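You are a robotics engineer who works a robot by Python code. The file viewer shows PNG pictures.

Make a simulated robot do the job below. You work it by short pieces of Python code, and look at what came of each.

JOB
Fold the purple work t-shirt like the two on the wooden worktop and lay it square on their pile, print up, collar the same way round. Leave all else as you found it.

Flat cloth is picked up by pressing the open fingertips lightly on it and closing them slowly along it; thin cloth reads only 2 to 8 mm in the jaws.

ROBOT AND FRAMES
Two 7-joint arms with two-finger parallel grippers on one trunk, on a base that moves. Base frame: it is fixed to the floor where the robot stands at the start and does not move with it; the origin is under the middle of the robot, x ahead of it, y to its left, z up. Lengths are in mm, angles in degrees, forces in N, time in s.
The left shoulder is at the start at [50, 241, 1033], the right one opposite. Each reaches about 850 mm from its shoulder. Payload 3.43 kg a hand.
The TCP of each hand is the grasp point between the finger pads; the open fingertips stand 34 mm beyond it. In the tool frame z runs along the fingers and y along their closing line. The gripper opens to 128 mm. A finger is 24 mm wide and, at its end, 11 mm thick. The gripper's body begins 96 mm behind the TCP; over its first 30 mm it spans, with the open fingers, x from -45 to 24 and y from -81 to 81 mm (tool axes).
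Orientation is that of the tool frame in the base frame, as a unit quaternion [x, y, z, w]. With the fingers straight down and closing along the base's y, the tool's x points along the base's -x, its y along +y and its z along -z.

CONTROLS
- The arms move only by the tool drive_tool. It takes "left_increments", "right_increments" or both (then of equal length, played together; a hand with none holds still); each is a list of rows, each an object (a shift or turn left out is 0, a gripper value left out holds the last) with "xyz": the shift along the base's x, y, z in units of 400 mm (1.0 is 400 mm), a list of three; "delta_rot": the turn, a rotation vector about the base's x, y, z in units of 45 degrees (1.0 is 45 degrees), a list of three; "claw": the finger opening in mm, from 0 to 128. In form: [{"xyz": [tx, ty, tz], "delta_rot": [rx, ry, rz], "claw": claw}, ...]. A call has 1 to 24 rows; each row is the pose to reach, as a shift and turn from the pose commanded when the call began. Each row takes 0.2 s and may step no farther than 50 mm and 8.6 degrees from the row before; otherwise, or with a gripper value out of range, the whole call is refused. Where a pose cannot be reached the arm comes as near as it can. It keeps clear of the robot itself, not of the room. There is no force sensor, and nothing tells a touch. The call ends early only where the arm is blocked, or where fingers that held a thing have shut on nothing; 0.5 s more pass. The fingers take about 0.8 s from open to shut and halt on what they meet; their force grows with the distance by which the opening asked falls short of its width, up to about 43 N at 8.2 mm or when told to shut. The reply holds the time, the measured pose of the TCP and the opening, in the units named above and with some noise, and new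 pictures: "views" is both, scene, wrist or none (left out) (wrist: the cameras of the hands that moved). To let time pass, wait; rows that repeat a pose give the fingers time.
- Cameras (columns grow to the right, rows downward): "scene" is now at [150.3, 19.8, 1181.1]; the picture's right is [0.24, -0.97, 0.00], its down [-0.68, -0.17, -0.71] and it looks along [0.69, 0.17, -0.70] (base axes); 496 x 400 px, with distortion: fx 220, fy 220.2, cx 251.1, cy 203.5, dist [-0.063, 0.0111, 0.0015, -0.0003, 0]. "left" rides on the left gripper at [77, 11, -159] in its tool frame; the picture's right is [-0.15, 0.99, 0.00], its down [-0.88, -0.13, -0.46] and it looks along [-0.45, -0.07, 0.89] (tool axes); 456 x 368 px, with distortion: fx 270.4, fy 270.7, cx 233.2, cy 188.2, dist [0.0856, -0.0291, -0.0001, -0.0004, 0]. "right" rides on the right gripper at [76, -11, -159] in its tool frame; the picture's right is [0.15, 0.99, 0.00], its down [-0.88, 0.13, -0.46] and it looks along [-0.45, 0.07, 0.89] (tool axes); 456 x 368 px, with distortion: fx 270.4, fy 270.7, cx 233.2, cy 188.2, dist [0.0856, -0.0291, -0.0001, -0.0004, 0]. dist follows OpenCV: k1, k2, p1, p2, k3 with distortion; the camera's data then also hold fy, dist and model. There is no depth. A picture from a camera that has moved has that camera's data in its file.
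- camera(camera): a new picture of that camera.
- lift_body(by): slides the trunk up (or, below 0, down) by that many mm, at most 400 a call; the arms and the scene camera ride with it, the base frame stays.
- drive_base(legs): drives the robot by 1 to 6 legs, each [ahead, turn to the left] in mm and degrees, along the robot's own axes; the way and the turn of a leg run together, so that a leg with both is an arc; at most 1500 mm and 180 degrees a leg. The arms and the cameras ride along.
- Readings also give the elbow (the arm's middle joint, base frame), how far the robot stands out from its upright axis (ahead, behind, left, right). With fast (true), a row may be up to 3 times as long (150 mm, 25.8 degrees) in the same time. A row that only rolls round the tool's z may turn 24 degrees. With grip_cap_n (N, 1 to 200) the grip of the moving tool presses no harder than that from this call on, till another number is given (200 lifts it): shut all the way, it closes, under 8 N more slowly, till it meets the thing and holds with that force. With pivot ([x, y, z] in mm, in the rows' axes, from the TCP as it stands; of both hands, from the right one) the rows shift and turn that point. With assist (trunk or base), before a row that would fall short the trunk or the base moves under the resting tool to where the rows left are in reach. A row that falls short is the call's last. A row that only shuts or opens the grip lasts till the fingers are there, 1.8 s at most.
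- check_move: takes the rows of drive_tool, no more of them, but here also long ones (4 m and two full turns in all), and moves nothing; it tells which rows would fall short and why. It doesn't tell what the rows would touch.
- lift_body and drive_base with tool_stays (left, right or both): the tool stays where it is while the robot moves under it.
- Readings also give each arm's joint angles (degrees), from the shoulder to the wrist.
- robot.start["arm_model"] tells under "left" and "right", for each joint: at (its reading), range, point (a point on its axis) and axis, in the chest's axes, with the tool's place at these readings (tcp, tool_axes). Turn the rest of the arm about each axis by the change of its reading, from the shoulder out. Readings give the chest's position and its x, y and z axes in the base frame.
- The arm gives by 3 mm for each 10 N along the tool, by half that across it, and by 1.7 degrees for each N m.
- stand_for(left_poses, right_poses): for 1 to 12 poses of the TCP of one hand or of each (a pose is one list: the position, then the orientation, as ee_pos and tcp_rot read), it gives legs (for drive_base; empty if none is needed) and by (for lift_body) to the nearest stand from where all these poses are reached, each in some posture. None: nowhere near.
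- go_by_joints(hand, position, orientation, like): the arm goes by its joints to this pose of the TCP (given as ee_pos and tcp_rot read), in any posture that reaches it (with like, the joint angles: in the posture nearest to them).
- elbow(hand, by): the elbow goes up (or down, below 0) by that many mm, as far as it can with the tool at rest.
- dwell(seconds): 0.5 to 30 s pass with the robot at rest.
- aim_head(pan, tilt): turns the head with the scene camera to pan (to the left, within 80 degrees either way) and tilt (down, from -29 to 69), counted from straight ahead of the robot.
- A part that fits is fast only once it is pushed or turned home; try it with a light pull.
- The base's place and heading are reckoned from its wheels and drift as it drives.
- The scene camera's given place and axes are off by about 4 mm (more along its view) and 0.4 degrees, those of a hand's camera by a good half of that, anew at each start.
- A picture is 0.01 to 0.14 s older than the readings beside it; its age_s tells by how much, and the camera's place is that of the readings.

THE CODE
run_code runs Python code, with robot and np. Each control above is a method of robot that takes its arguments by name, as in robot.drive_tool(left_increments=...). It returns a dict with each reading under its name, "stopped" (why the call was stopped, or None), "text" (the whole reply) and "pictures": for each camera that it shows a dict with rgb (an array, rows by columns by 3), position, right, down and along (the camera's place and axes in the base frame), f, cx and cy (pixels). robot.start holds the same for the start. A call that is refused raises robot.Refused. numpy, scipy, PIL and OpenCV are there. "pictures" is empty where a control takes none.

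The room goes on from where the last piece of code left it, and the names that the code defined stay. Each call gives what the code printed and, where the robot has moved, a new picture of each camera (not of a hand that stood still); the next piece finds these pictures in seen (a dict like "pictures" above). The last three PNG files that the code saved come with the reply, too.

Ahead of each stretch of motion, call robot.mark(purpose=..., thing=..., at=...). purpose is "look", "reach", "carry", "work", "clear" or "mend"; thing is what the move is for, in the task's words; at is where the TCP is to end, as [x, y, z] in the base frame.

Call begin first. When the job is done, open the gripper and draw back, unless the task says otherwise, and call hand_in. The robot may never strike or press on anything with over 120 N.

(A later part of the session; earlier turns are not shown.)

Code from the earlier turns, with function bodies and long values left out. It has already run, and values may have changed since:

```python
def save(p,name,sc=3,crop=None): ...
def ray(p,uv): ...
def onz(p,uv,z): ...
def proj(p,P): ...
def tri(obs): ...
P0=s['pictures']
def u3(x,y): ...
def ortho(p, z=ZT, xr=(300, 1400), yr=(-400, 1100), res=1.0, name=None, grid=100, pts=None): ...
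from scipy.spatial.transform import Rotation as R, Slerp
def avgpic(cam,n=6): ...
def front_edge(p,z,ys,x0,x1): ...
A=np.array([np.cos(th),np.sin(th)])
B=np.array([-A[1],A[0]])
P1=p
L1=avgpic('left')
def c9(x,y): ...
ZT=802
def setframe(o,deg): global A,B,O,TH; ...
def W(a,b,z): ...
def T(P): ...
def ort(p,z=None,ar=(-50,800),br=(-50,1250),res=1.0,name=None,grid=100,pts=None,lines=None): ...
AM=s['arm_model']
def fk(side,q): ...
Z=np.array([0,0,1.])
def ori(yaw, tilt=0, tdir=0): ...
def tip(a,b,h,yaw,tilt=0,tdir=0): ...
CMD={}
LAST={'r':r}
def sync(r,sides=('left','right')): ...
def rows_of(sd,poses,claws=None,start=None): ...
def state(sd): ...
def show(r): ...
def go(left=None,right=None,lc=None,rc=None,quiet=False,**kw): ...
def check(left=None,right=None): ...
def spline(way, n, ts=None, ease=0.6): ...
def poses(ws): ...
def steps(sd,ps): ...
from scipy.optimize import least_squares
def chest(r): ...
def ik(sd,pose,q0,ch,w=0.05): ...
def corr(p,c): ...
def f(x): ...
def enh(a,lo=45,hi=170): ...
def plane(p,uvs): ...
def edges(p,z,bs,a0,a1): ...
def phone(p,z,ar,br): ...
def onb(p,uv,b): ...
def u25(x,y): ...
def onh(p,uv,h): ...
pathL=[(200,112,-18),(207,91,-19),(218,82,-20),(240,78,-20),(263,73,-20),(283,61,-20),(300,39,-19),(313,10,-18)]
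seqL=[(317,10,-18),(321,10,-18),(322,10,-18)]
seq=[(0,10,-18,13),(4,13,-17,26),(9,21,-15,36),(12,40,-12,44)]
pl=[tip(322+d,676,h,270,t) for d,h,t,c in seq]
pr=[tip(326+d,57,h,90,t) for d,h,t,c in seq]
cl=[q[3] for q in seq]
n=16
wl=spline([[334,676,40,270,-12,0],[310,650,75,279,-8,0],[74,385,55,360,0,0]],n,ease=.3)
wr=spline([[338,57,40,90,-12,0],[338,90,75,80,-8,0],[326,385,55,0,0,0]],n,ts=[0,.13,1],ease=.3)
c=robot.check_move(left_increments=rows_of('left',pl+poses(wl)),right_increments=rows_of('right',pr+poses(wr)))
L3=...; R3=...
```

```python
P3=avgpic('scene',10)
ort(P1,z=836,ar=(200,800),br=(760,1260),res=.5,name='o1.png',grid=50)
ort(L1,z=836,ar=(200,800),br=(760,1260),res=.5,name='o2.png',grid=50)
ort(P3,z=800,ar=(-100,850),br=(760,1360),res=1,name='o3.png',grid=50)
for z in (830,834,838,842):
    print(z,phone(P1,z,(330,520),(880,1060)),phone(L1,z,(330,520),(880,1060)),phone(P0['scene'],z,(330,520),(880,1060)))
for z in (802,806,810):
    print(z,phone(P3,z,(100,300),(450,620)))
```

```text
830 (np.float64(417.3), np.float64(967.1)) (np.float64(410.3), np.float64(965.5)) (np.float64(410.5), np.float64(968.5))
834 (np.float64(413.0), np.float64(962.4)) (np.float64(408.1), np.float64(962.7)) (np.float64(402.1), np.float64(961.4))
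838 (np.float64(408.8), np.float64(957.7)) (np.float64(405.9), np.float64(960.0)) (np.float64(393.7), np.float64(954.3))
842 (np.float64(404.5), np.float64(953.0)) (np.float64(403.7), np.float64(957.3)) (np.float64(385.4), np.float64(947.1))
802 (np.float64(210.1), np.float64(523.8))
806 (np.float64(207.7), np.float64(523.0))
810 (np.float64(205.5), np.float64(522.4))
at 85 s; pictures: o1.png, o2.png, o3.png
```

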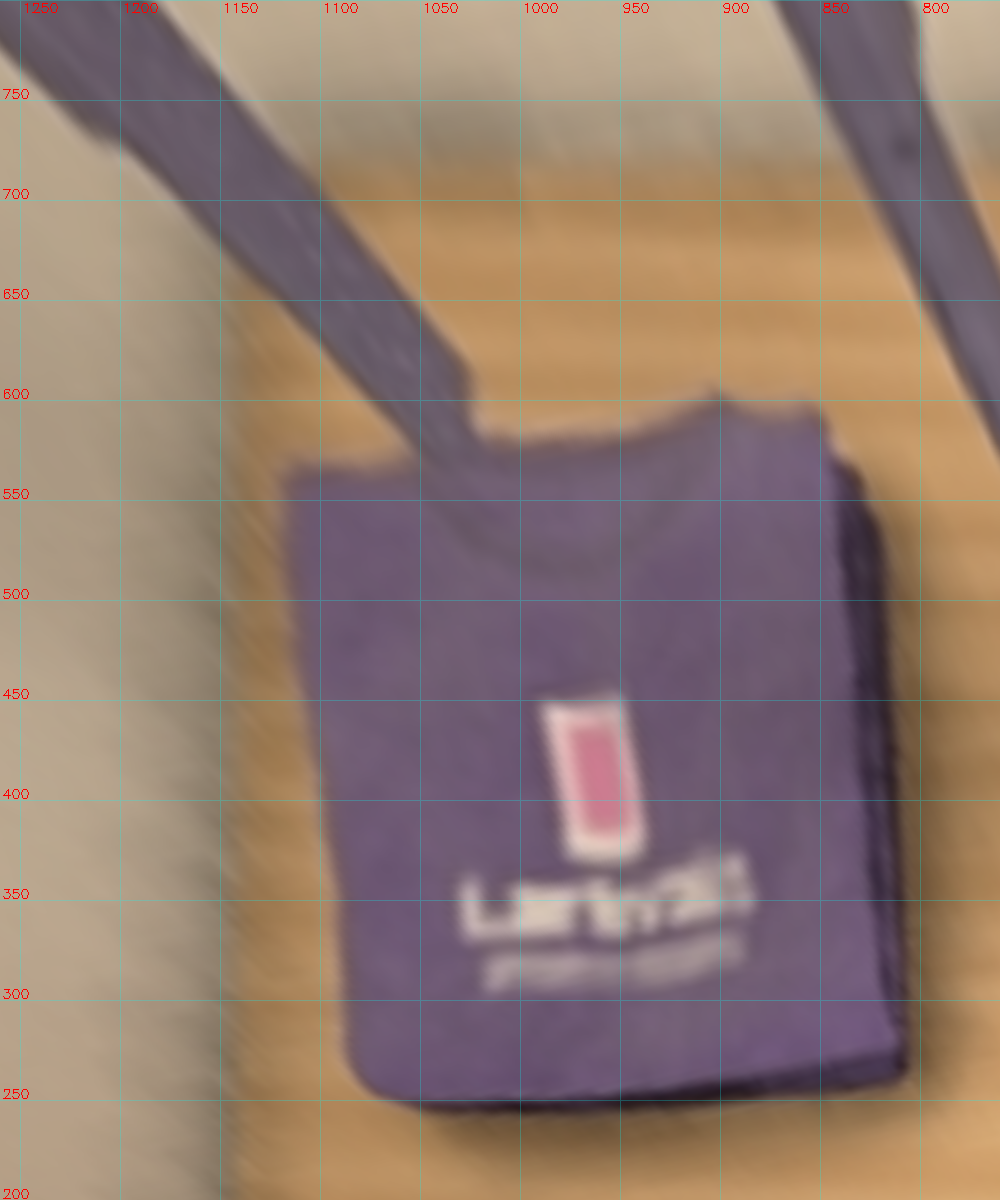

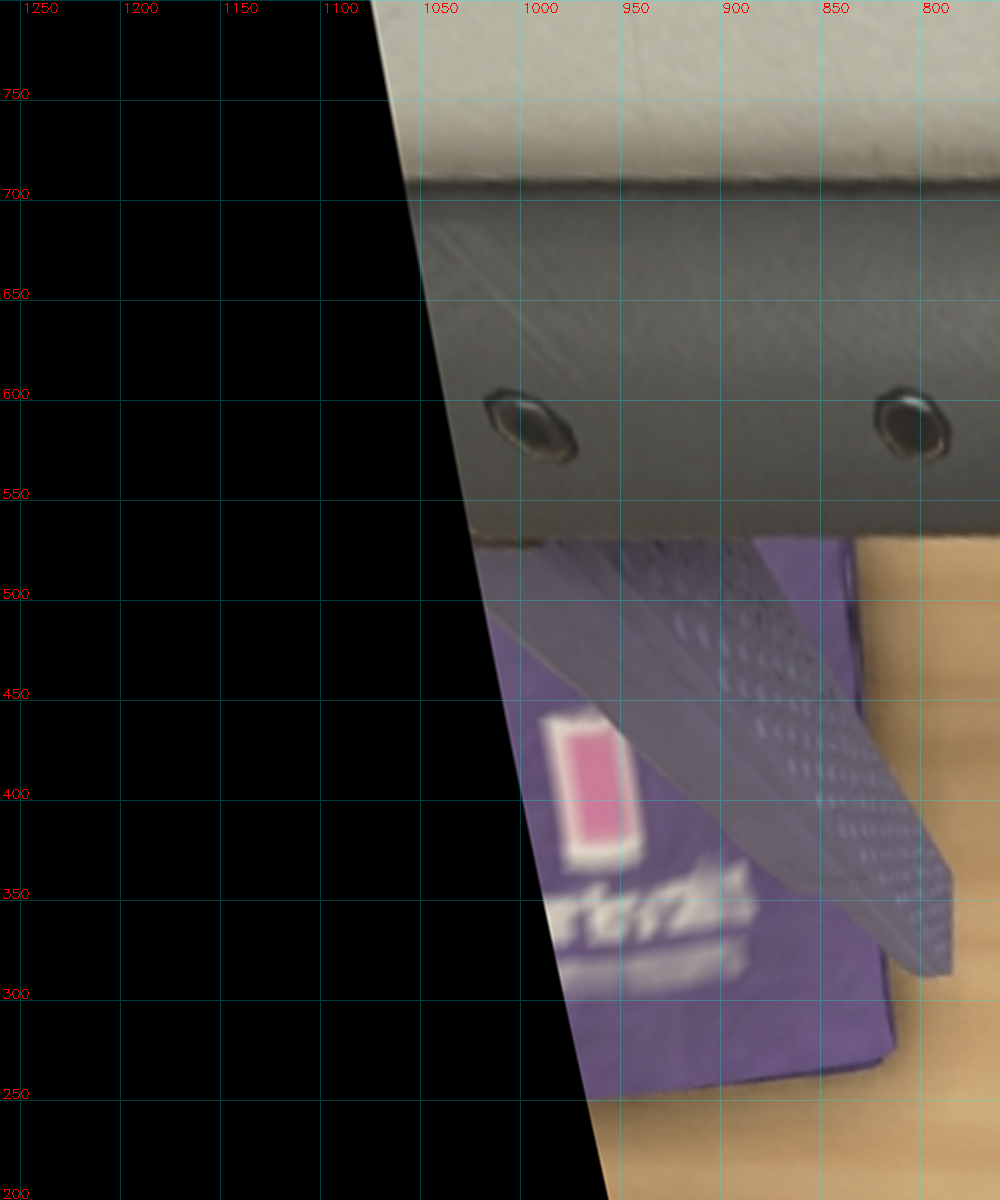

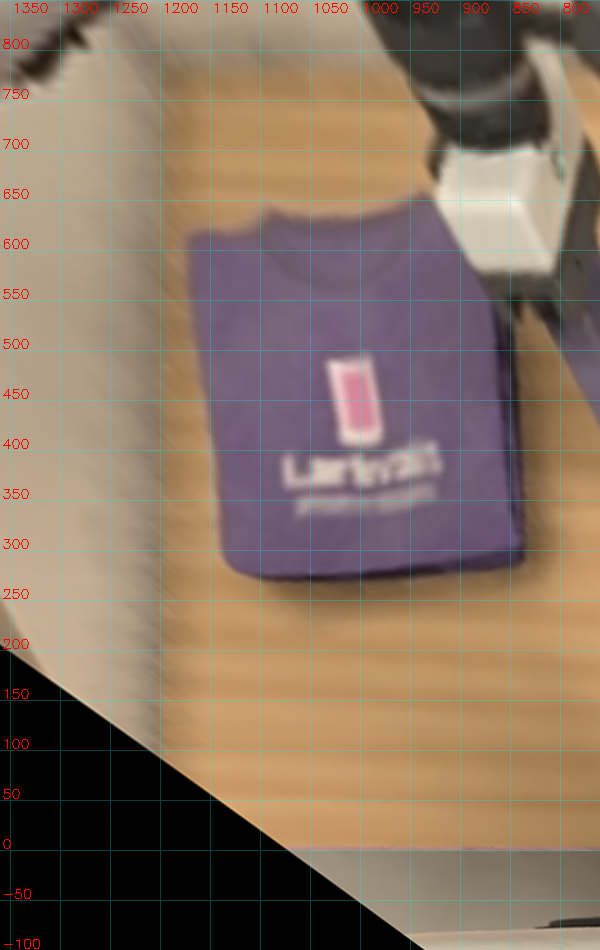

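```python
PH=6.1;PN=np.array([255,950.]);PT=34
def pile(s_,l,H,tilt):
    t=np.radians(PH);q=PN+s_*np.array([np.cos(t),np.sin(t)])+l*np.array([-np.sin(t),np.cos(t)])
    return [q[0],q[1],PT+H,270+PH,tilt,PH]
def stand(ac,bc,hd,z):
    t=np.radians(hd);x=np.cos(t)*A+np.sin(t)*B
    return W(ac,bc,z),np.stack([x,np.cross(Z,x),Z],1)
def ik_sw(sd,pose,q0,ch,sw):
    # sw: elbow swivel, 0 = outward, 90 = up, -90 = down
    c,Rc=ch;p=Rc.T@(pose[0]-c);Ro=Rc.T@pose[1].as_matrix();rg=np.array(AM[sd]['range']);sg=1 if sd=='left' else -1
    w=p-236*Ro[:,2];S=np.array([50,241*sg,0]);u=(w-S)/np.linalg.norm(w-S)
    o=np.cross(Z,u)*sg;o/=np.linalg.norm(o);up=np.cross(u,o)*sg
    nn=-np.sin(np.radians(sw))*o+np.cos(np.radians(sw))*up;dd=np.cos(np.radians(sw))*o+np.sin(np.radians(sw))*up
    def f(q):
        t,Rm,pts,_=fk(sd,q);e=pts[3]-S
        return np.r_[t-p,200*R.from_matrix(Rm@Ro.T).as_rotvec(),100*np.arctan2(e@nn,e@dd)]
    so=least_squares(f,np.clip(q0,rg[:,0]+1.1,rg[:,1]-1.1),bounds=(rg[:,0]+1,rg[:,1]-1),max_nfev=40)
    e=T(c+Rc@fk(sd,so.x)[2][3])[0]
    return so.x,np.linalg.norm(so.fun),e
qL=np.array(LAST['r']['left_joint angles']);qR=np.array(LAST['r']['right_joint angles'])
lay=[(385,300,70),(300,265,65),(200,175,50),(100,80,40),(20,12,30)]
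for st in [(-200,750,10,1229),(-200,700,10,1229)]:
    ch=stand(*st);print(st)
    for sw in (70,45,-45,-70):
        q=qL.copy();out=[]
        for s_,H,tl in lay:
            q,er,e=ik_sw('left',tip(*pile(s_,128,H,tl)),q,ch,sw);out.append(f"{er:.0f} e{e.round().astype(int).tolist()}")
        print(' L',sw,out,q.round())
    q=qR+[0,0,0,0,0,0,180];out=[]
    for s_,H,tl in lay:
        q,er,e=ik_sw('right',tip(*pile(s_,-128,H,tl)),q,ch,15);out.append(f"{er:.0f} {q.round().astype(int).tolist()}")
    print(' R',out)
```

```text
(-200, 750, 10, 1229)
 L 70 ['21 e[90, 1091, 1314]', '31 e[49, 1138, 1363]', '37 e[29, 1165, 1366]', '42 e[27, 1188, 1337]', '45 e[30, 1198, 1308]'] [ 111.   33. -146.  113. -129.   45.    8.]
 L 45 ['0 e[82, 1119, 1304]', '0 e[39, 1165, 1348]', '0 e[15, 1189, 1356]', '7 e[5, 1216, 1325]', '10 e[3, 1228, 1295]'] [ 110.   41. -146.  115. -137.   41.    7.]
 L -45 ['0 e[82, 1119, 1153]', '0 e[32, 1164, 1096]', '0 e[-15, 1183, 1056]', '0 e[-84, 1190, 1012]', '0 e[-132, 1188, 992]'] [  17.   37.  -26.  116. -153.   85.  -58.]
 L -70 ['5 e[89, 1083, 1130]', '9 e[41, 1108, 1058]', '5 e[-7, 1113, 1009]', '6 e[-82, 1110, 962]', '5 e[-137, 1103, 943]'] [  11.   18.   -9.  115. -163.   92.  -77.]
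 R ['0 [94, -7, -104, 31, -140, 43, 164]', '10 [95, 6, -100, 65, -144, 62, 171]', '19 [92, 11, -98, 81, -134, 73, 171]', '40 [81, 14, -95, 91, -133, 80, 171]', '52 [75, 14, -96, 94, -127, 81, 171]']
(-200, 700, 10, 1229)
 L 70 ['21 e[90, 1055, 1297]', '34 e[40, 1110, 1352]', '42 e[14, 1141, 1355]', '48 e[2, 1168, 1326]', '49 e[-1, 1181, 1298]'] [ 111.   42. -146.  110. -126.   42.   -5.]
 L 45 ['0 e[79, 1083, 1294]', '0 e[28, 1133, 1342]', '5 e[-3, 1163, 1345]', '12 e[-22, 1192, 1313]', '14 e[-31, 1205, 1286]'] [ 110.   49. -146.  112. -133.   38.   -6.]
 L -45 ['0 e[78, 1083, 1163]', '0 e[22, 1131, 1102]', '0 e[-29, 1149, 1060]', '0 e[-100, 1152, 1015]', '0 e[-149, 1145, 995]'] [  14.   39.  -17.  113. -149.   82.  -66.]
 L -70 ['0 e[87, 1050, 1142]', '0 e[38, 1071, 1062]', '0 e[-12, 1075, 1012]', '0 e[-86, 1067, 963]', '0 e[-139, 1054, 943]'] [  10.   18.   -1.  113. -161.   91.  -85.]
 R ['12 [93, -22, -133, 9, -106, 34, 157]', '6 [95, -4, -101, 52, -143, 60, 171]', '17 [92, 1, -99, 70, -132, 72, 171]', '38 [83, 3, -96, 80, -130, 79, 171]', '51 [77, 3, -98, 82, -124, 80, 171]']
at 85 s; pictures: none, as the robot has not moved
```

```python
def handcam(sd,pose):
    ref=L3 if sd=='left' else R3
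    p0=np.array(LAST['r'][sd+'_ee_pos']);o0=R.from_quat(LAST['r'][sd+'_tcp_rot'])
    q=dict(ref);dR=pose[1]*o0.inv()
    q['position']=pose[0]+dR.apply(ref['position']-p0)
    for k in ('right','down','along'): q[k]=dR.apply(ref[k])
    return q
cR=handcam('right',tip(83.4,56.4,243.9,90,-14));cL=handcam('left',tip(75.5,675.3,238.4,270,-14))
for nm,c_,uv in (('R floor corner',cR,(78,470)),('R floor',cR,(30,232)),('R pink',cR,(25,195)),('R low',cR,(0,510)),('L pink',cL,(1128,285)),('L wall',cL,(660,440)),('L wall2',cL,(1139,328)),('L base',cL,(700,110)),('L plate',cL,(750,90)),('L plate2',cL,(1022,48)),('L teal',cL,(865,25))):
    print(nm,[T(onz(c_,u25(*uv),z))[0].round().astype(int).tolist() for z in (0,300,600,800,900)])
n=16
wl=spline([[334,676,40,270,-12,0],[310,650,75,279,-8,0],[72,367,55,360,0,0]],n,ease=.3)
wr=spline([[338,57,40,90,-12,0],[338,90,75,100,-8,0],[327,367,55,180,0,0]],n,ts=[0,.13,1],ease=.3)
c=check(poses(wl)+[tip(72,367,0,360)],poses(wr)+[tip(327,367,0,180)])
c=check(poses(wl)+[tip(92,367,0,360)],poses(wr)+[tip(307,367,0,180)])
c=check(poses(wl)+[tip(122,367,0,360)],poses(wr)+[tip(277,367,0,180)])
```

```text
R floor corner [[-1347, -837, 0], [-992, -602, 300], [-636, -367, 600], [-399, -210, 800], [-280, -132, 900]]
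R floor [[-1335, -269, 0], [-982, -171, 300], [-630, -74, 600], [-394, -9, 800], [-277, 23, 900]]
R pink [[-1327, -195, 0], [-976, -116, 300], [-625, -36, 600], [-392, 17, 800], [-275, 43, 900]]
R low [[-1616, -1030, 0], [-1195, -748, 300], [-774, -466, 600], [-494, -278, 800], [-353, -184, 900]]
L pink [[-1350, 1106, 0], [-994, 982, 300], [-638, 858, 600], [-400, 776, 800], [-281, 735, 900]]
L wall [[-270, 1200, 0], [-177, 1053, 300], [-84, 907, 600], [-22, 809, 800], [8, 760, 900]]
L wall2 [[-1405, 1213, 0], [-1036, 1063, 300], [-666, 913, 600], [-419, 813, 800], [-296, 763, 900]]
L base [[-398, 617, 0], [-274, 612, 300], [-150, 608, 600], [-67, 605, 800], [-26, 603, 900]]
L plate [[-489, 601, 0], [-343, 601, 300], [-197, 600, 600], [-99, 599, 800], [-50, 599, 900]]
L plate2 [[-1006, 618, 0], [-734, 613, 300], [-461, 608, 600], [-280, 605, 800], [-189, 604, 900]]
L teal [[-697, 540, 0], [-500, 554, 300], [-303, 568, 600], [-172, 578, 800], [-106, 583, 900]]
every row is in reach
every row is in reach
every row is in reach
at 85 s; pictures: scene
```

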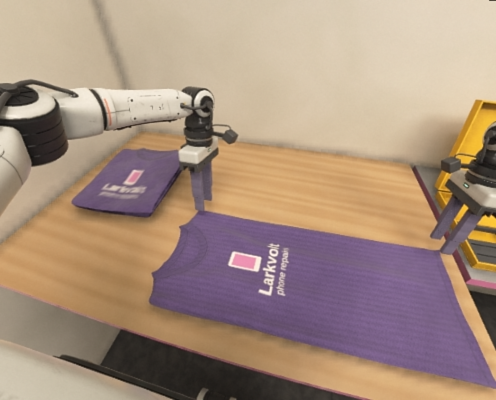

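```python
# how far the hand camera's housing stands out along tool x
p0=np.array(LAST['r']['left_ee_pos']);o0=R.from_quat(LAST['r']['left_tcp_rot'])
for uv in ((714,408),(697,388),(690,432),(666,410)):
    d=o0.inv().apply(ray(P3,u3(*uv))[0]);c0=o0.inv().apply(P3['position']-p0)
    print(uv,[(c0+d*(y-c0[1])/d[1]).round().tolist() for y in (-10,11,32)])
def mnik(sd,q,pose,ch,it=12):
    c,Rc=ch;p=Rc.T@(pose[0]-c);Ro=Rc.T@pose[1].as_matrix();rg=np.array(AM[sd]['range']);q=np.array(q,float)
    for k in range(it):
        t,Rm,pts,ax=fk(sd,q)
        e=np.r_[p-t,250*R.from_matrix(Ro@Rm.T).as_rotvec()]
        if np.linalg.norm(e)<.2: break
        J=np.vstack([np.cross(ax,t-pts).T,250*ax.T]);free=np.ones(7,bool)
        for _ in range(3):
            Jf=J*free;dq=np.degrees(Jf.T@np.linalg.solve(Jf@Jf.T+25*np.eye(6),e))
            bad=((q+dq<rg[:,0]+1)|(q+dq>rg[:,1]-1))&free
            if not bad.any(): break
            free&=~bad
        q=np.clip(q+dq*min(1,10/np.abs(dq).max()),rg[:,0]+1,rg[:,1]-1)
    return q,np.linalg.norm(e),T(c+Rc@fk(sd,q)[2][3])[0]
def sim(sd,q,ps,ch,every=4):
    for i,p in enumerate(ps):
        q,er,e=mnik(sd,q,p,ch)
        if every and (i%every==every-1 or i==len(ps)-1): print('  ',sd,i,f'{er:.0f}',q.round().astype(int).tolist(),'elbow',e.round().astype(int).tolist())
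    return q
def pair(a,b,h,hd,tilt,half=127.5):
    # the pair of hands about its middle; hd is the way the collar half faces
    l=np.array([-np.sin(np.radians(hd)),np.cos(np.radians(hd))])*half
    return tip(a+l[0],b+l[1],h,270+hd,tilt,hd),tip(a-l[0],b-l[1],h,90+hd,tilt,hd)
def pairs(ws,half=127.5):
    z=[pair(*w,half=half) for w in ws];return [q[0] for q in z],[q[1] for q in z]
ch0=chest(LAST['r'])
q1=sim('left',qL,poses(wl)+[tip(72,367,0,360)],ch0,20);q2=sim('right',qR,poses(wr)+[tip(327,367,0,180)],ch0,20)
up=spline([[199.5,367,0,90,0],[205,367,120,90,0],[215,375,250,80,0],[250,400,350,45,12],[330,420,395,10,45],[400,420,395,0,70]],30)
l_,r_=pairs(up)
for z in (1134,1229):
    print(z);chz=stand(-215,420,0,z)
    qa=sim('left',q1,l_,chz,5);qb=sim('right',q2,r_,chz,5)
```

```text
(714, 408) [[95.0, -10.0, -170.0], [101.0, 11.0, -176.0], [107.0, 32.0, -182.0]]
(697, 388) [[82.0, -10.0, -184.0], [88.0, 11.0, -190.0], [95.0, 32.0, -195.0]]
(690, 432) [[76.0, -10.0, -149.0], [83.0, 11.0, -156.0], [90.0, 32.0, -163.0]]
(666, 410) [[56.0, -10.0, -164.0], [64.0, 11.0, -171.0], [72.0, 32.0, -177.0]]
   left 16 0 [113, -6, -119, 110, -76, 53, 106] elbow [121, 607, 1247]
   right 16 0 [96, 9, -114, 67, -74, 72, -126] elbow [142, 147, 1160]
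1134
   left 4 0 [120, -1, -110, 111, -66, 62, 101] elbow [106, 635, 1283]
   left 9 0 [129, 7, -97, 105, -53, 79, 87] elbow [79, 680, 1326]
   left 14 0 [132, 15, -89, 95, -52, 103, 51] elbow [61, 724, 1338]
   left 19 0 [133, 22, -87, 94, -77, 109, 5] elbow [51, 758, 1335]
   left 24 0 [129, 33, -92, 109, -107, 89, -10] elbow [47, 813, 1302]
   left 29 0 [123, 37, -97, 114, -130, 77, -6] elbow [54, 833, 1272]
   right 4 0 [104, 10, -111, 67, -70, 79, -127] elbow [136, 143, 1200]
   right 9 0 [114, 8, -106, 57, -64, 93, -128] elbow [120, 154, 1256]
   right 14 0 [124, 11, -104, 49, -58, 101, -110] elbow [94, 138, 1300]
   right 19 0 [137, 31, -107, 81, -64, 80, -65] elbow [28, 38, 1333]
   right 24 0 [147, 34, -117, 107, -95, 61, -20] elbow [-11, 19, 1351]
   right 29 0 [144, 31, -122, 114, -123, 61, 6] elbow [4, 35, 1351]
1229
   left 4 0 [112, -8, -122, 109, -77, 52, 106] elbow [122, 601, 1333]
   left 9 0 [123, 4, -107, 111, -62, 67, 92] elbow [99, 662, 1393]
   left 14 0 [128, 17, -98, 107, -57, 88, 55] elbow [74, 730, 1414]
   left 19 0 [131, 25, -98, 108, -79, 96, 13] elbow [56, 772, 1417]
   left 24 0 [128, 34, -106, 119, -115, 80, 4] elbow [50, 816, 1390]
   left 29 0 [122, 36, -113, 121, -142, 73, 10] elbow [62, 827, 1361]
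   right 4 0 [95, 8, -115, 65, -75, 70, -127] elbow [144, 151, 1245]
   right 9 0 [107, 10, -109, 65, -68, 83, -125] elbow [132, 142, 1311]
   right 14 0 [118, 18, -107, 66, -62, 88, -104] elbow [105, 103, 1363]
   right 19 0 [132, 36, -111, 95, -72, 69, -57] elbow [36, 13, 1398]
   right 24 0 [138, 36, -121, 118, -112, 59, -5] elbow [16, 11, 1418]
   right 29 0 [132, 31, -124, 121, -140, 67, 18] elbow [47, 33, 1403]
at 85 s; pictures: none, as the robot has not moved
```

```python
robot.mark(purpose="reach",thing="purple work t-shirt, both edges at half length",at=tip(72,367,0,360)[0].round().tolist())
cl=list(np.linspace(44,54,n+1)[1:].round(0));cl=[49]*4+[54]*(n-4)
r=go(poses(wl),poses(wr),cl,cl)
P4=avgpic('scene',4);R4=avgpic('right',5);L4=avgpic('left',5)
ort(L4,z=810,ar=(-20,220),br=(200,560),res=.4,name='o1.png',grid=50)
ort(R4,z=810,ar=(180,420),br=(200,560),res=.4,name='o2.png',grid=50)
save(P4,'s1.png',2)
```

```text
t 88.9 stopped None chest z 1134.1
left tip [ 71.1 366.3  54.9] cmd [ 72. 367.  55.] rot err 0.4 grip 54.2 q [117.9, -2.9, -112.4, 111.2, -69.1, 60.1, 103.2] elbow [ 112.  625. 1272.]
right tip [326.6 367.2  54.6] cmd [327. 367.  55.] rot err 0.4 grip 53.8 q [100.8, 9.9, -110.1, 67.5, -72.6, 77.9, -126.6] elbow [ 138.  142. 1185.]
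at 89 s; pictures: scene, right, left, o1.png, o2.png, s1.png
```

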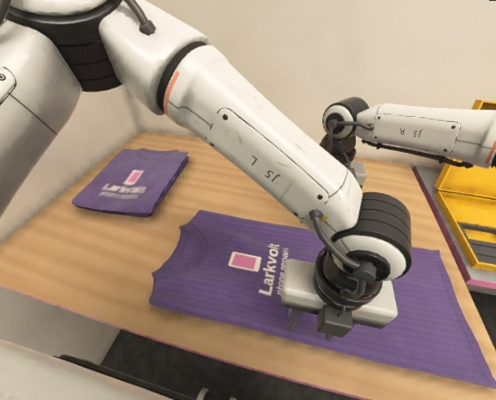

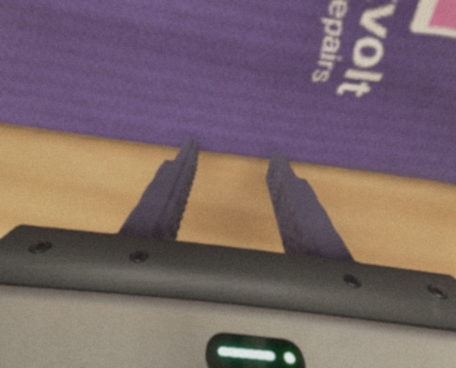

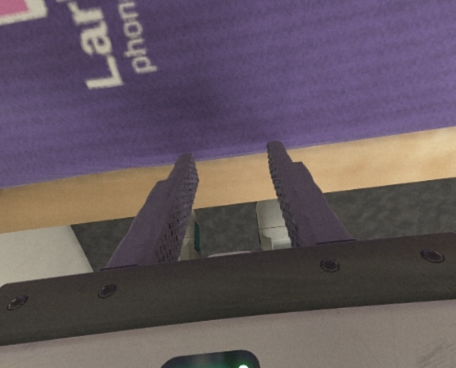

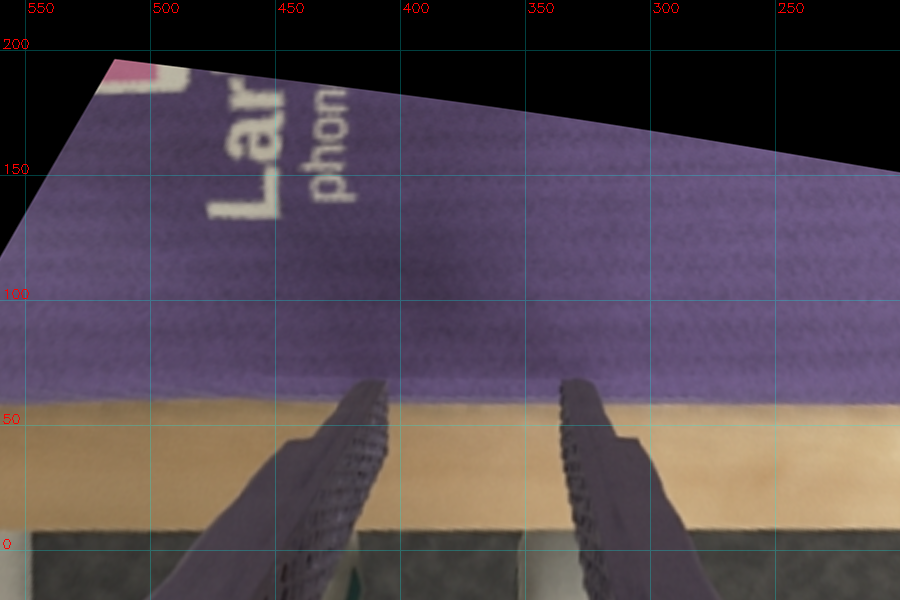

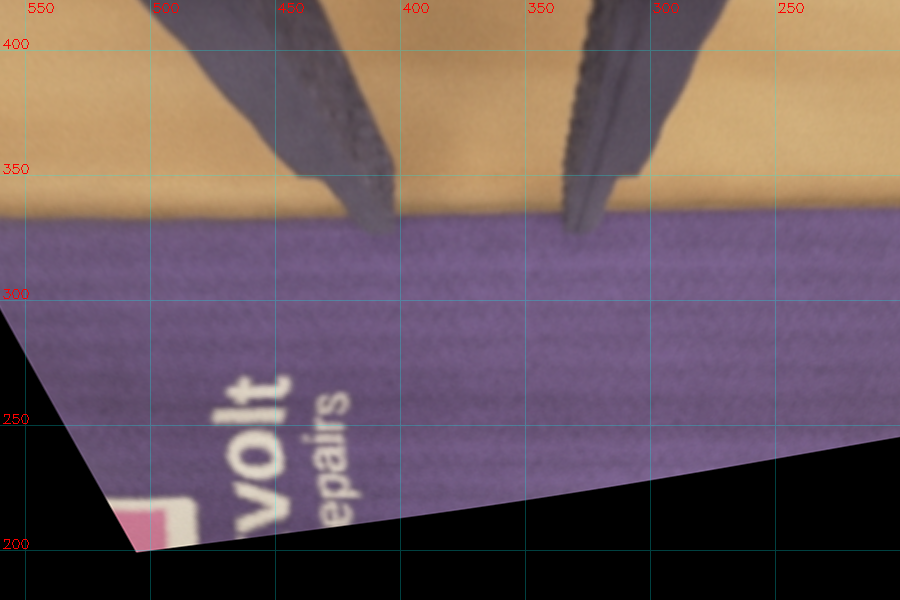

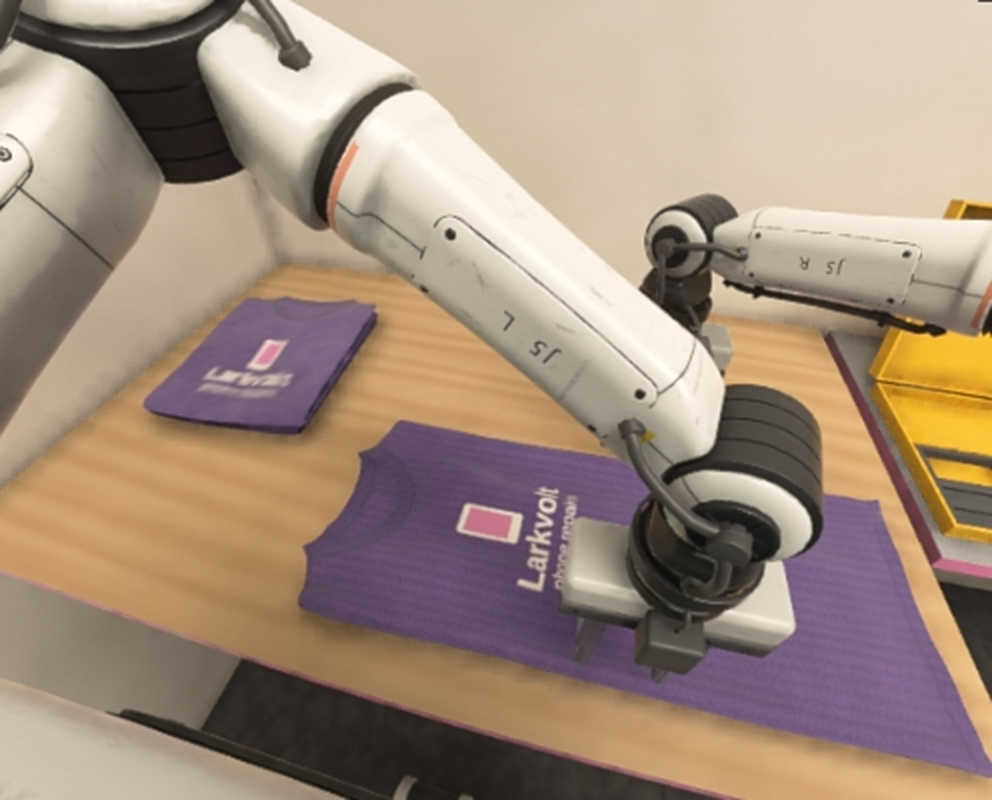

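```python
hs=[44,30,17,8,2,-1.5]
pl=[tip(72,367,h,360) for h in hs];pr=[tip(a,367,h,180) for a,h in zip([326,324,322.5,322,322,322],hs)]
r=go(pl,pr)
L4=avgpic('left',3);R4=avgpic('right',3)
cl=[50,46,42,38,34,30,26,22,18,13,0]
r=go([CMD['left']]*len(cl),[CMD['right']]*len(cl),cl,cl)
P5=avgpic('scene',4);R5=avgpic('right',5);L5=avgpic('left',5)
save(enh(L5['rgb'],20,170),'l1.png',3,(0,0,456,260));save(enh(R5['rgb'],20,170),'r1.png',3,(0,0,456,260))
ort(P5,z=812,ar=(0,480),br=(-30,800),res=.7,name='o1.png',grid=50);
```

```text
t 90.4 stopped None chest z 1134.4
left tip [ 71.9 366.3   1.9] cmd [ 72.  367.   -1.5] rot err 0.3 grip 54.0 q [112.8, -6.3, -118.7, 110.0, -75.9, 54.6, 106.1] elbow [ 122.  607. 1244.]
right tip [322.  366.7   2.2] cmd [322.  367.   -1.5] rot err 0.1 grip 53.8 q [96.6, 9.3, -113.6, 67.8, -74.7, 72.0, -125.6] elbow [ 141.  144. 1162.]
t 98.7 stopped None chest z 1134.0
left tip [ 71.6 365.6   2.2] cmd [ 72.  367.   -1.5] rot err 0.4 grip 7.6 q [112.9, -5.9, -118.6, 110.3, -76.1, 54.2, 106.0] elbow [ 122.  609. 1244.]
right tip [322.  367.1   2.5] cmd [322.  367.   -1.5] rot err 0.1 grip 6.8 q [96.6, 9.4, -113.5, 68.0, -74.7, 72.0, -125.4] elbow [ 141.  144. 1162.]
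at 99 s; pictures: scene, right, left, l1.png, r1.png, o1.png
```

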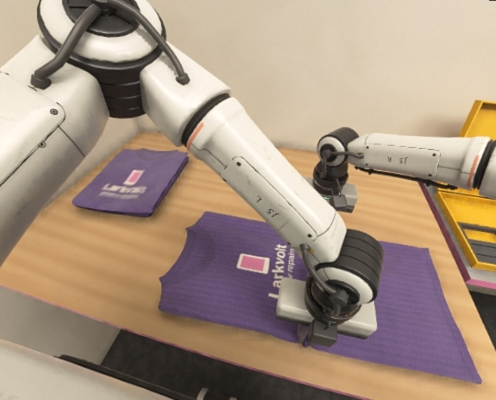

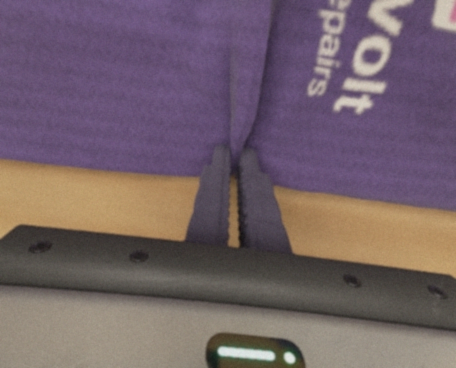

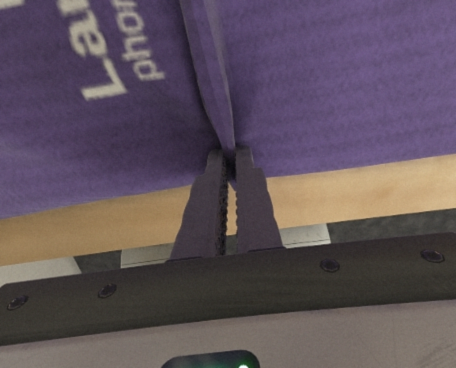

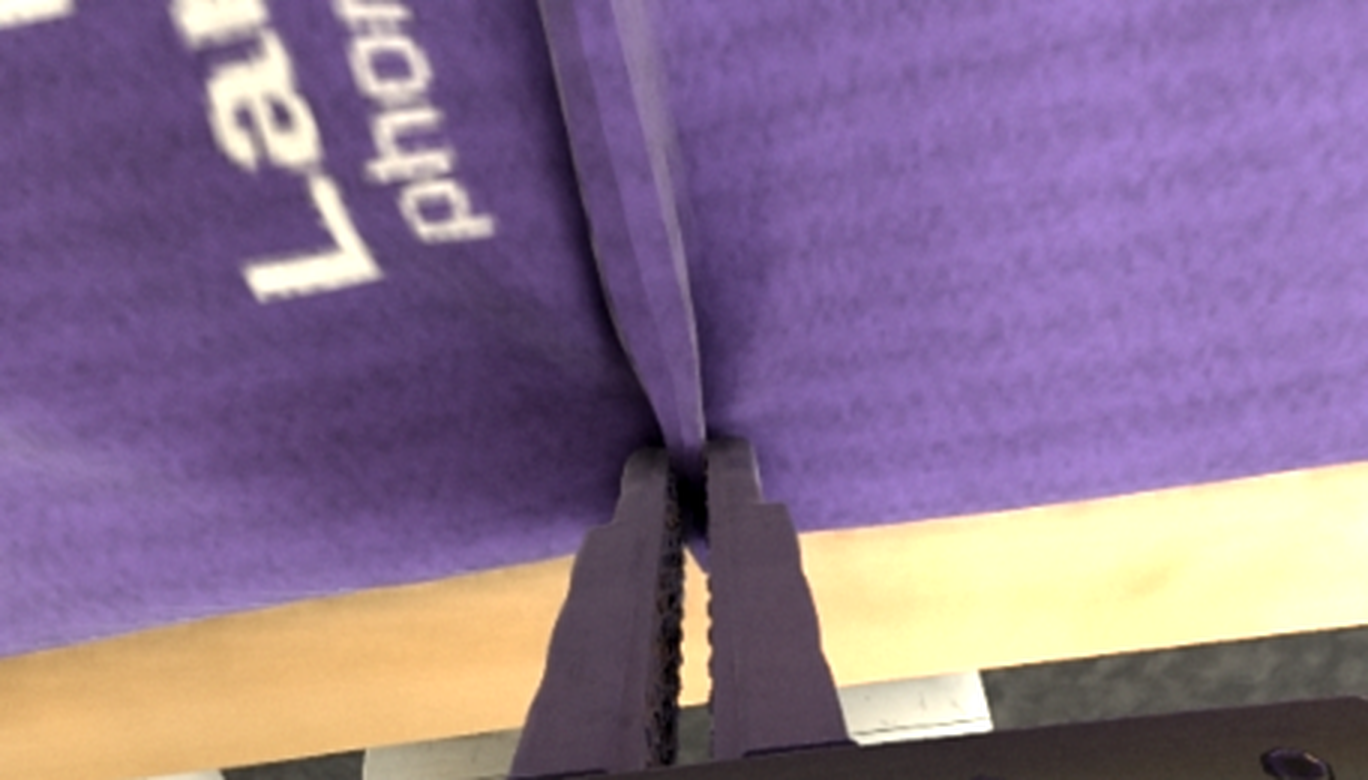

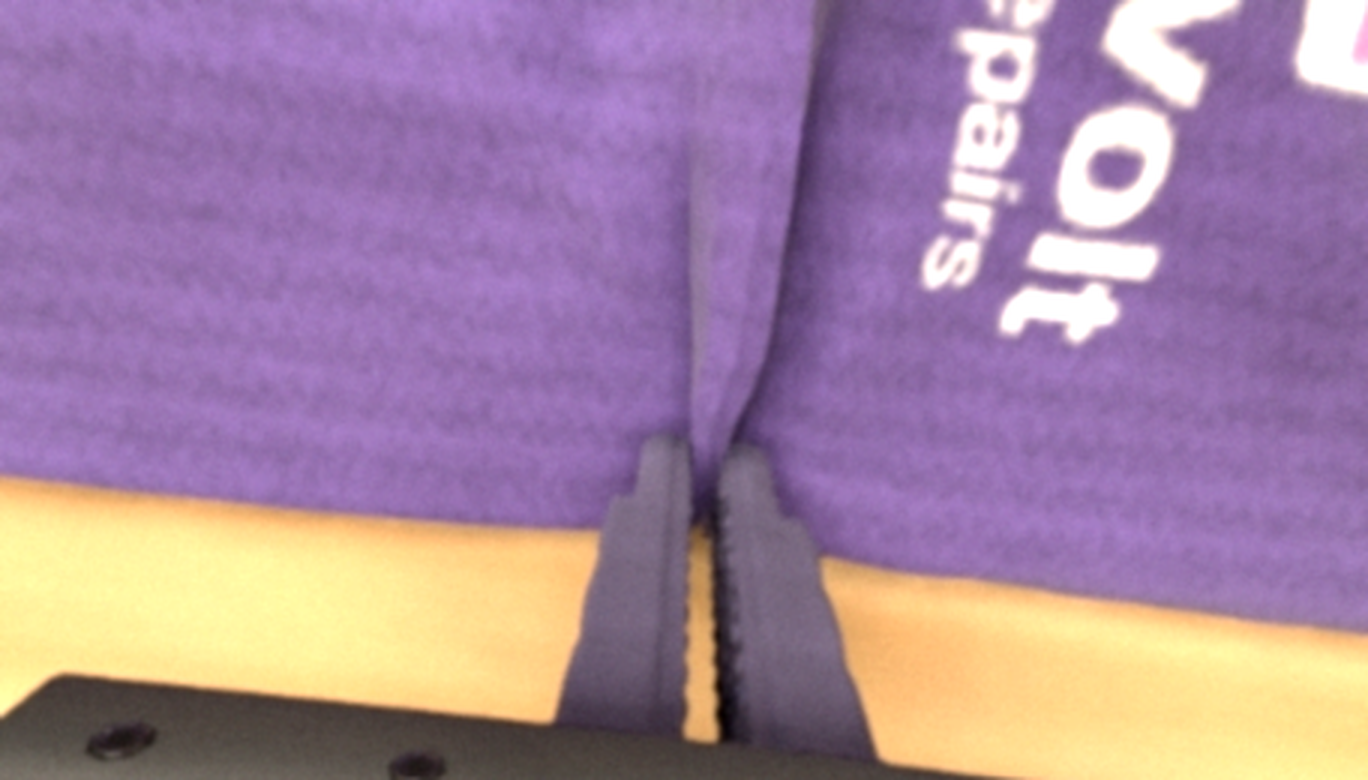

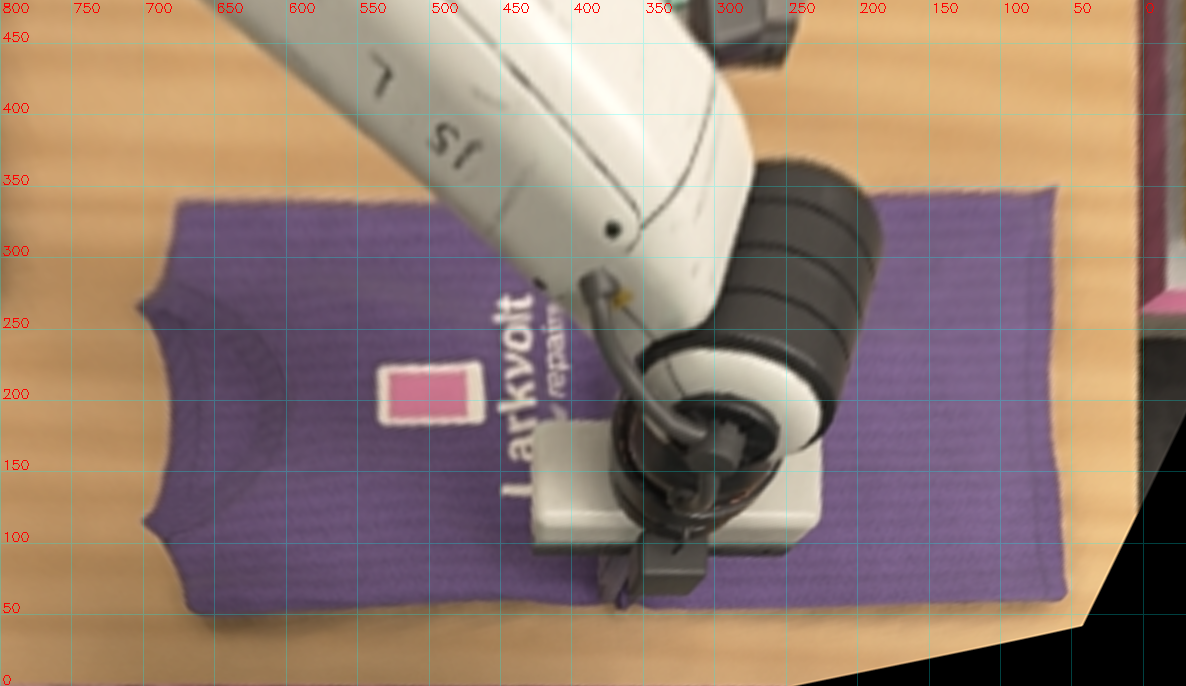

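```python
robot.mark(purpose="work",thing="purple work t-shirt, fold it in half by lifting its middle",at=pair(380,420,395,0,65,125)[0][0].round().tolist())
z0=LAST['r']['chest position'][2]
r=robot.lift_body(by=92);LAST['r']=r;sync(r);show(r)
HALF=125.5
h0=(state('left')[2]+state('right')[2])/2
up=spline([[197,367,h0,90,0],[199,367,200,90,0],[206,370,300,86,0],[240,392,368,55,10],[310,414,393,16,38],[385,420,395,0,66]],24,ease=.4,ts=[0,.14,.28,.5,.77,1])
l_,r_=pairs(up,HALF);print(steps('left',l_),steps('right',r_))
c=check(l_,r_)
chz=chest(r)
qa=sim('left',r['left_joint angles'],l_,chz,4);qb=sim('right',r['right_joint angles'],r_,chz,4)
```

```text
t 100.3 stopped None chest z 1225.2
left tip [ 72.  366.1  90.5] cmd [ 72.  366.1  90.5] rot err 0.0 grip 7.4 q [112.8, -6.2, -119.1, 110.1, -76.0, 53.8, 105.9] elbow [ 122.  607. 1335.]
right tip [321.8 366.1  89.9] cmd [321.8 366.1  89.9] rot err 0.0 grip 6.8 q [97.0, 9.2, -114.7, 68.2, -74.1, 71.2, -125.3] elbow [ 142.  145. 1254.]
(np.float64(33.90393070130368), np.float64(9.607478378684402)) (np.float64(33.808755366052765), np.float64(9.607478378684359))
every row is in reach
   left 3 0 [122, 0, -108, 111, -64, 65, 100] elbow [104, 641, 1382]
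   left 7 0 [129, 7, -96, 105, -53, 81, 87] elbow [79, 680, 1418]
   left 11 0 [129, 16, -92, 101, -58, 99, 50] elbow [72, 723, 1417]
   left 15 0 [129, 24, -94, 107, -81, 100, 15] elbow [65, 765, 1408]
   left 19 0 [126, 33, -100, 118, -109, 86, 3] elbow [58, 810, 1383]
   left 23 0 [121, 37, -107, 121, -136, 76, 5] elbow [62, 833, 1352]
   right 3 0 [106, 10, -110, 68, -69, 81, -127] elbow [132, 140, 1304]
   right 7 0 [115, 8, -106, 58, -63, 94, -128] elbow [116, 152, 1352]
   right 11 0 [122, 19, -106, 65, -59, 89, -101] elbow [90, 92, 1379]
   right 15 0 [133, 36, -111, 96, -71, 67, -58] elbow [29, 9, 1398]
   right 19 0 [140, 36, -120, 115, -103, 57, -13] elbow [8, 8, 1418]
   right 23 0 [136, 30, -124, 121, -131, 65, 15] elbow [33, 35, 1415]
at 100 s; pictures: scene, right, left
```

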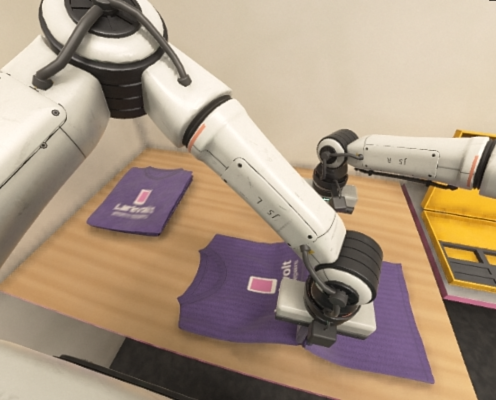

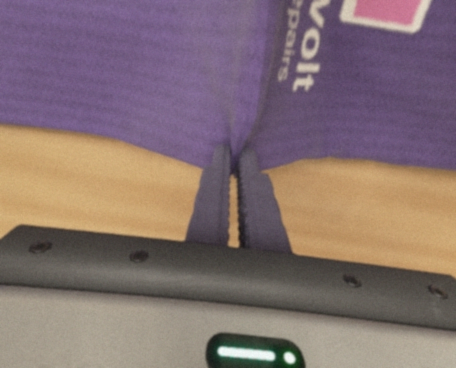

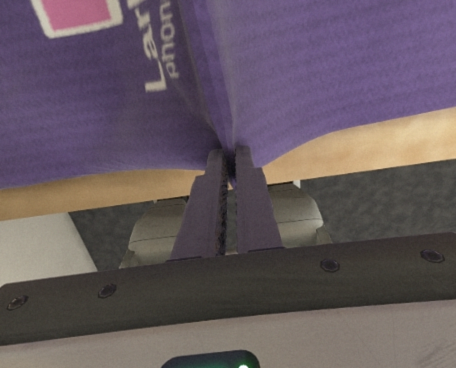

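```python
up1=spline([[197,366,h0,90,0],[199,367,220,90,0],[206,369,345,88,0]],12,ease=.5)
l_,r_=pairs(up1,HALF);print(steps('left',l_),steps('right',r_))
r=go(l_,r_)
P5=avgpic('scene',3);R5=avgpic('right',3);L5=avgpic('left',3)
save(P5,'s1.png',2.5);save(enh(L5['rgb'],20,190),'l1.png',2.5);save(enh(R5['rgb'],20,190),'r1.png',2.5)
```

```text
(np.float64(27.118519590740235), np.float64(0.4449273350518811)) (np.float64(27.116759918978982), np.float64(0.44492733505188187))
t 104.0 stopped None chest z 1226.6
left tip [ 80.3 373.4 345.3] cmd [ 80.6 373.4 345. ] rot err 0.2 grip 7.4 q [130.9, 6.3, -93.1, 100.1, -49.5, 85.3, 89.3] elbow [  71.  673. 1429.]
right tip [331.2 365.1 345.4] cmd [331.4 364.6 345. ] rot err 0.3 grip 6.8 q [117.0, 5.8, -102.9, 52.9, -62.6, 98.4, -132.4] elbow [ 112.  165. 1364.]
at 105 s; pictures: scene, right, left, s1.png, l1.png, r1.png
```

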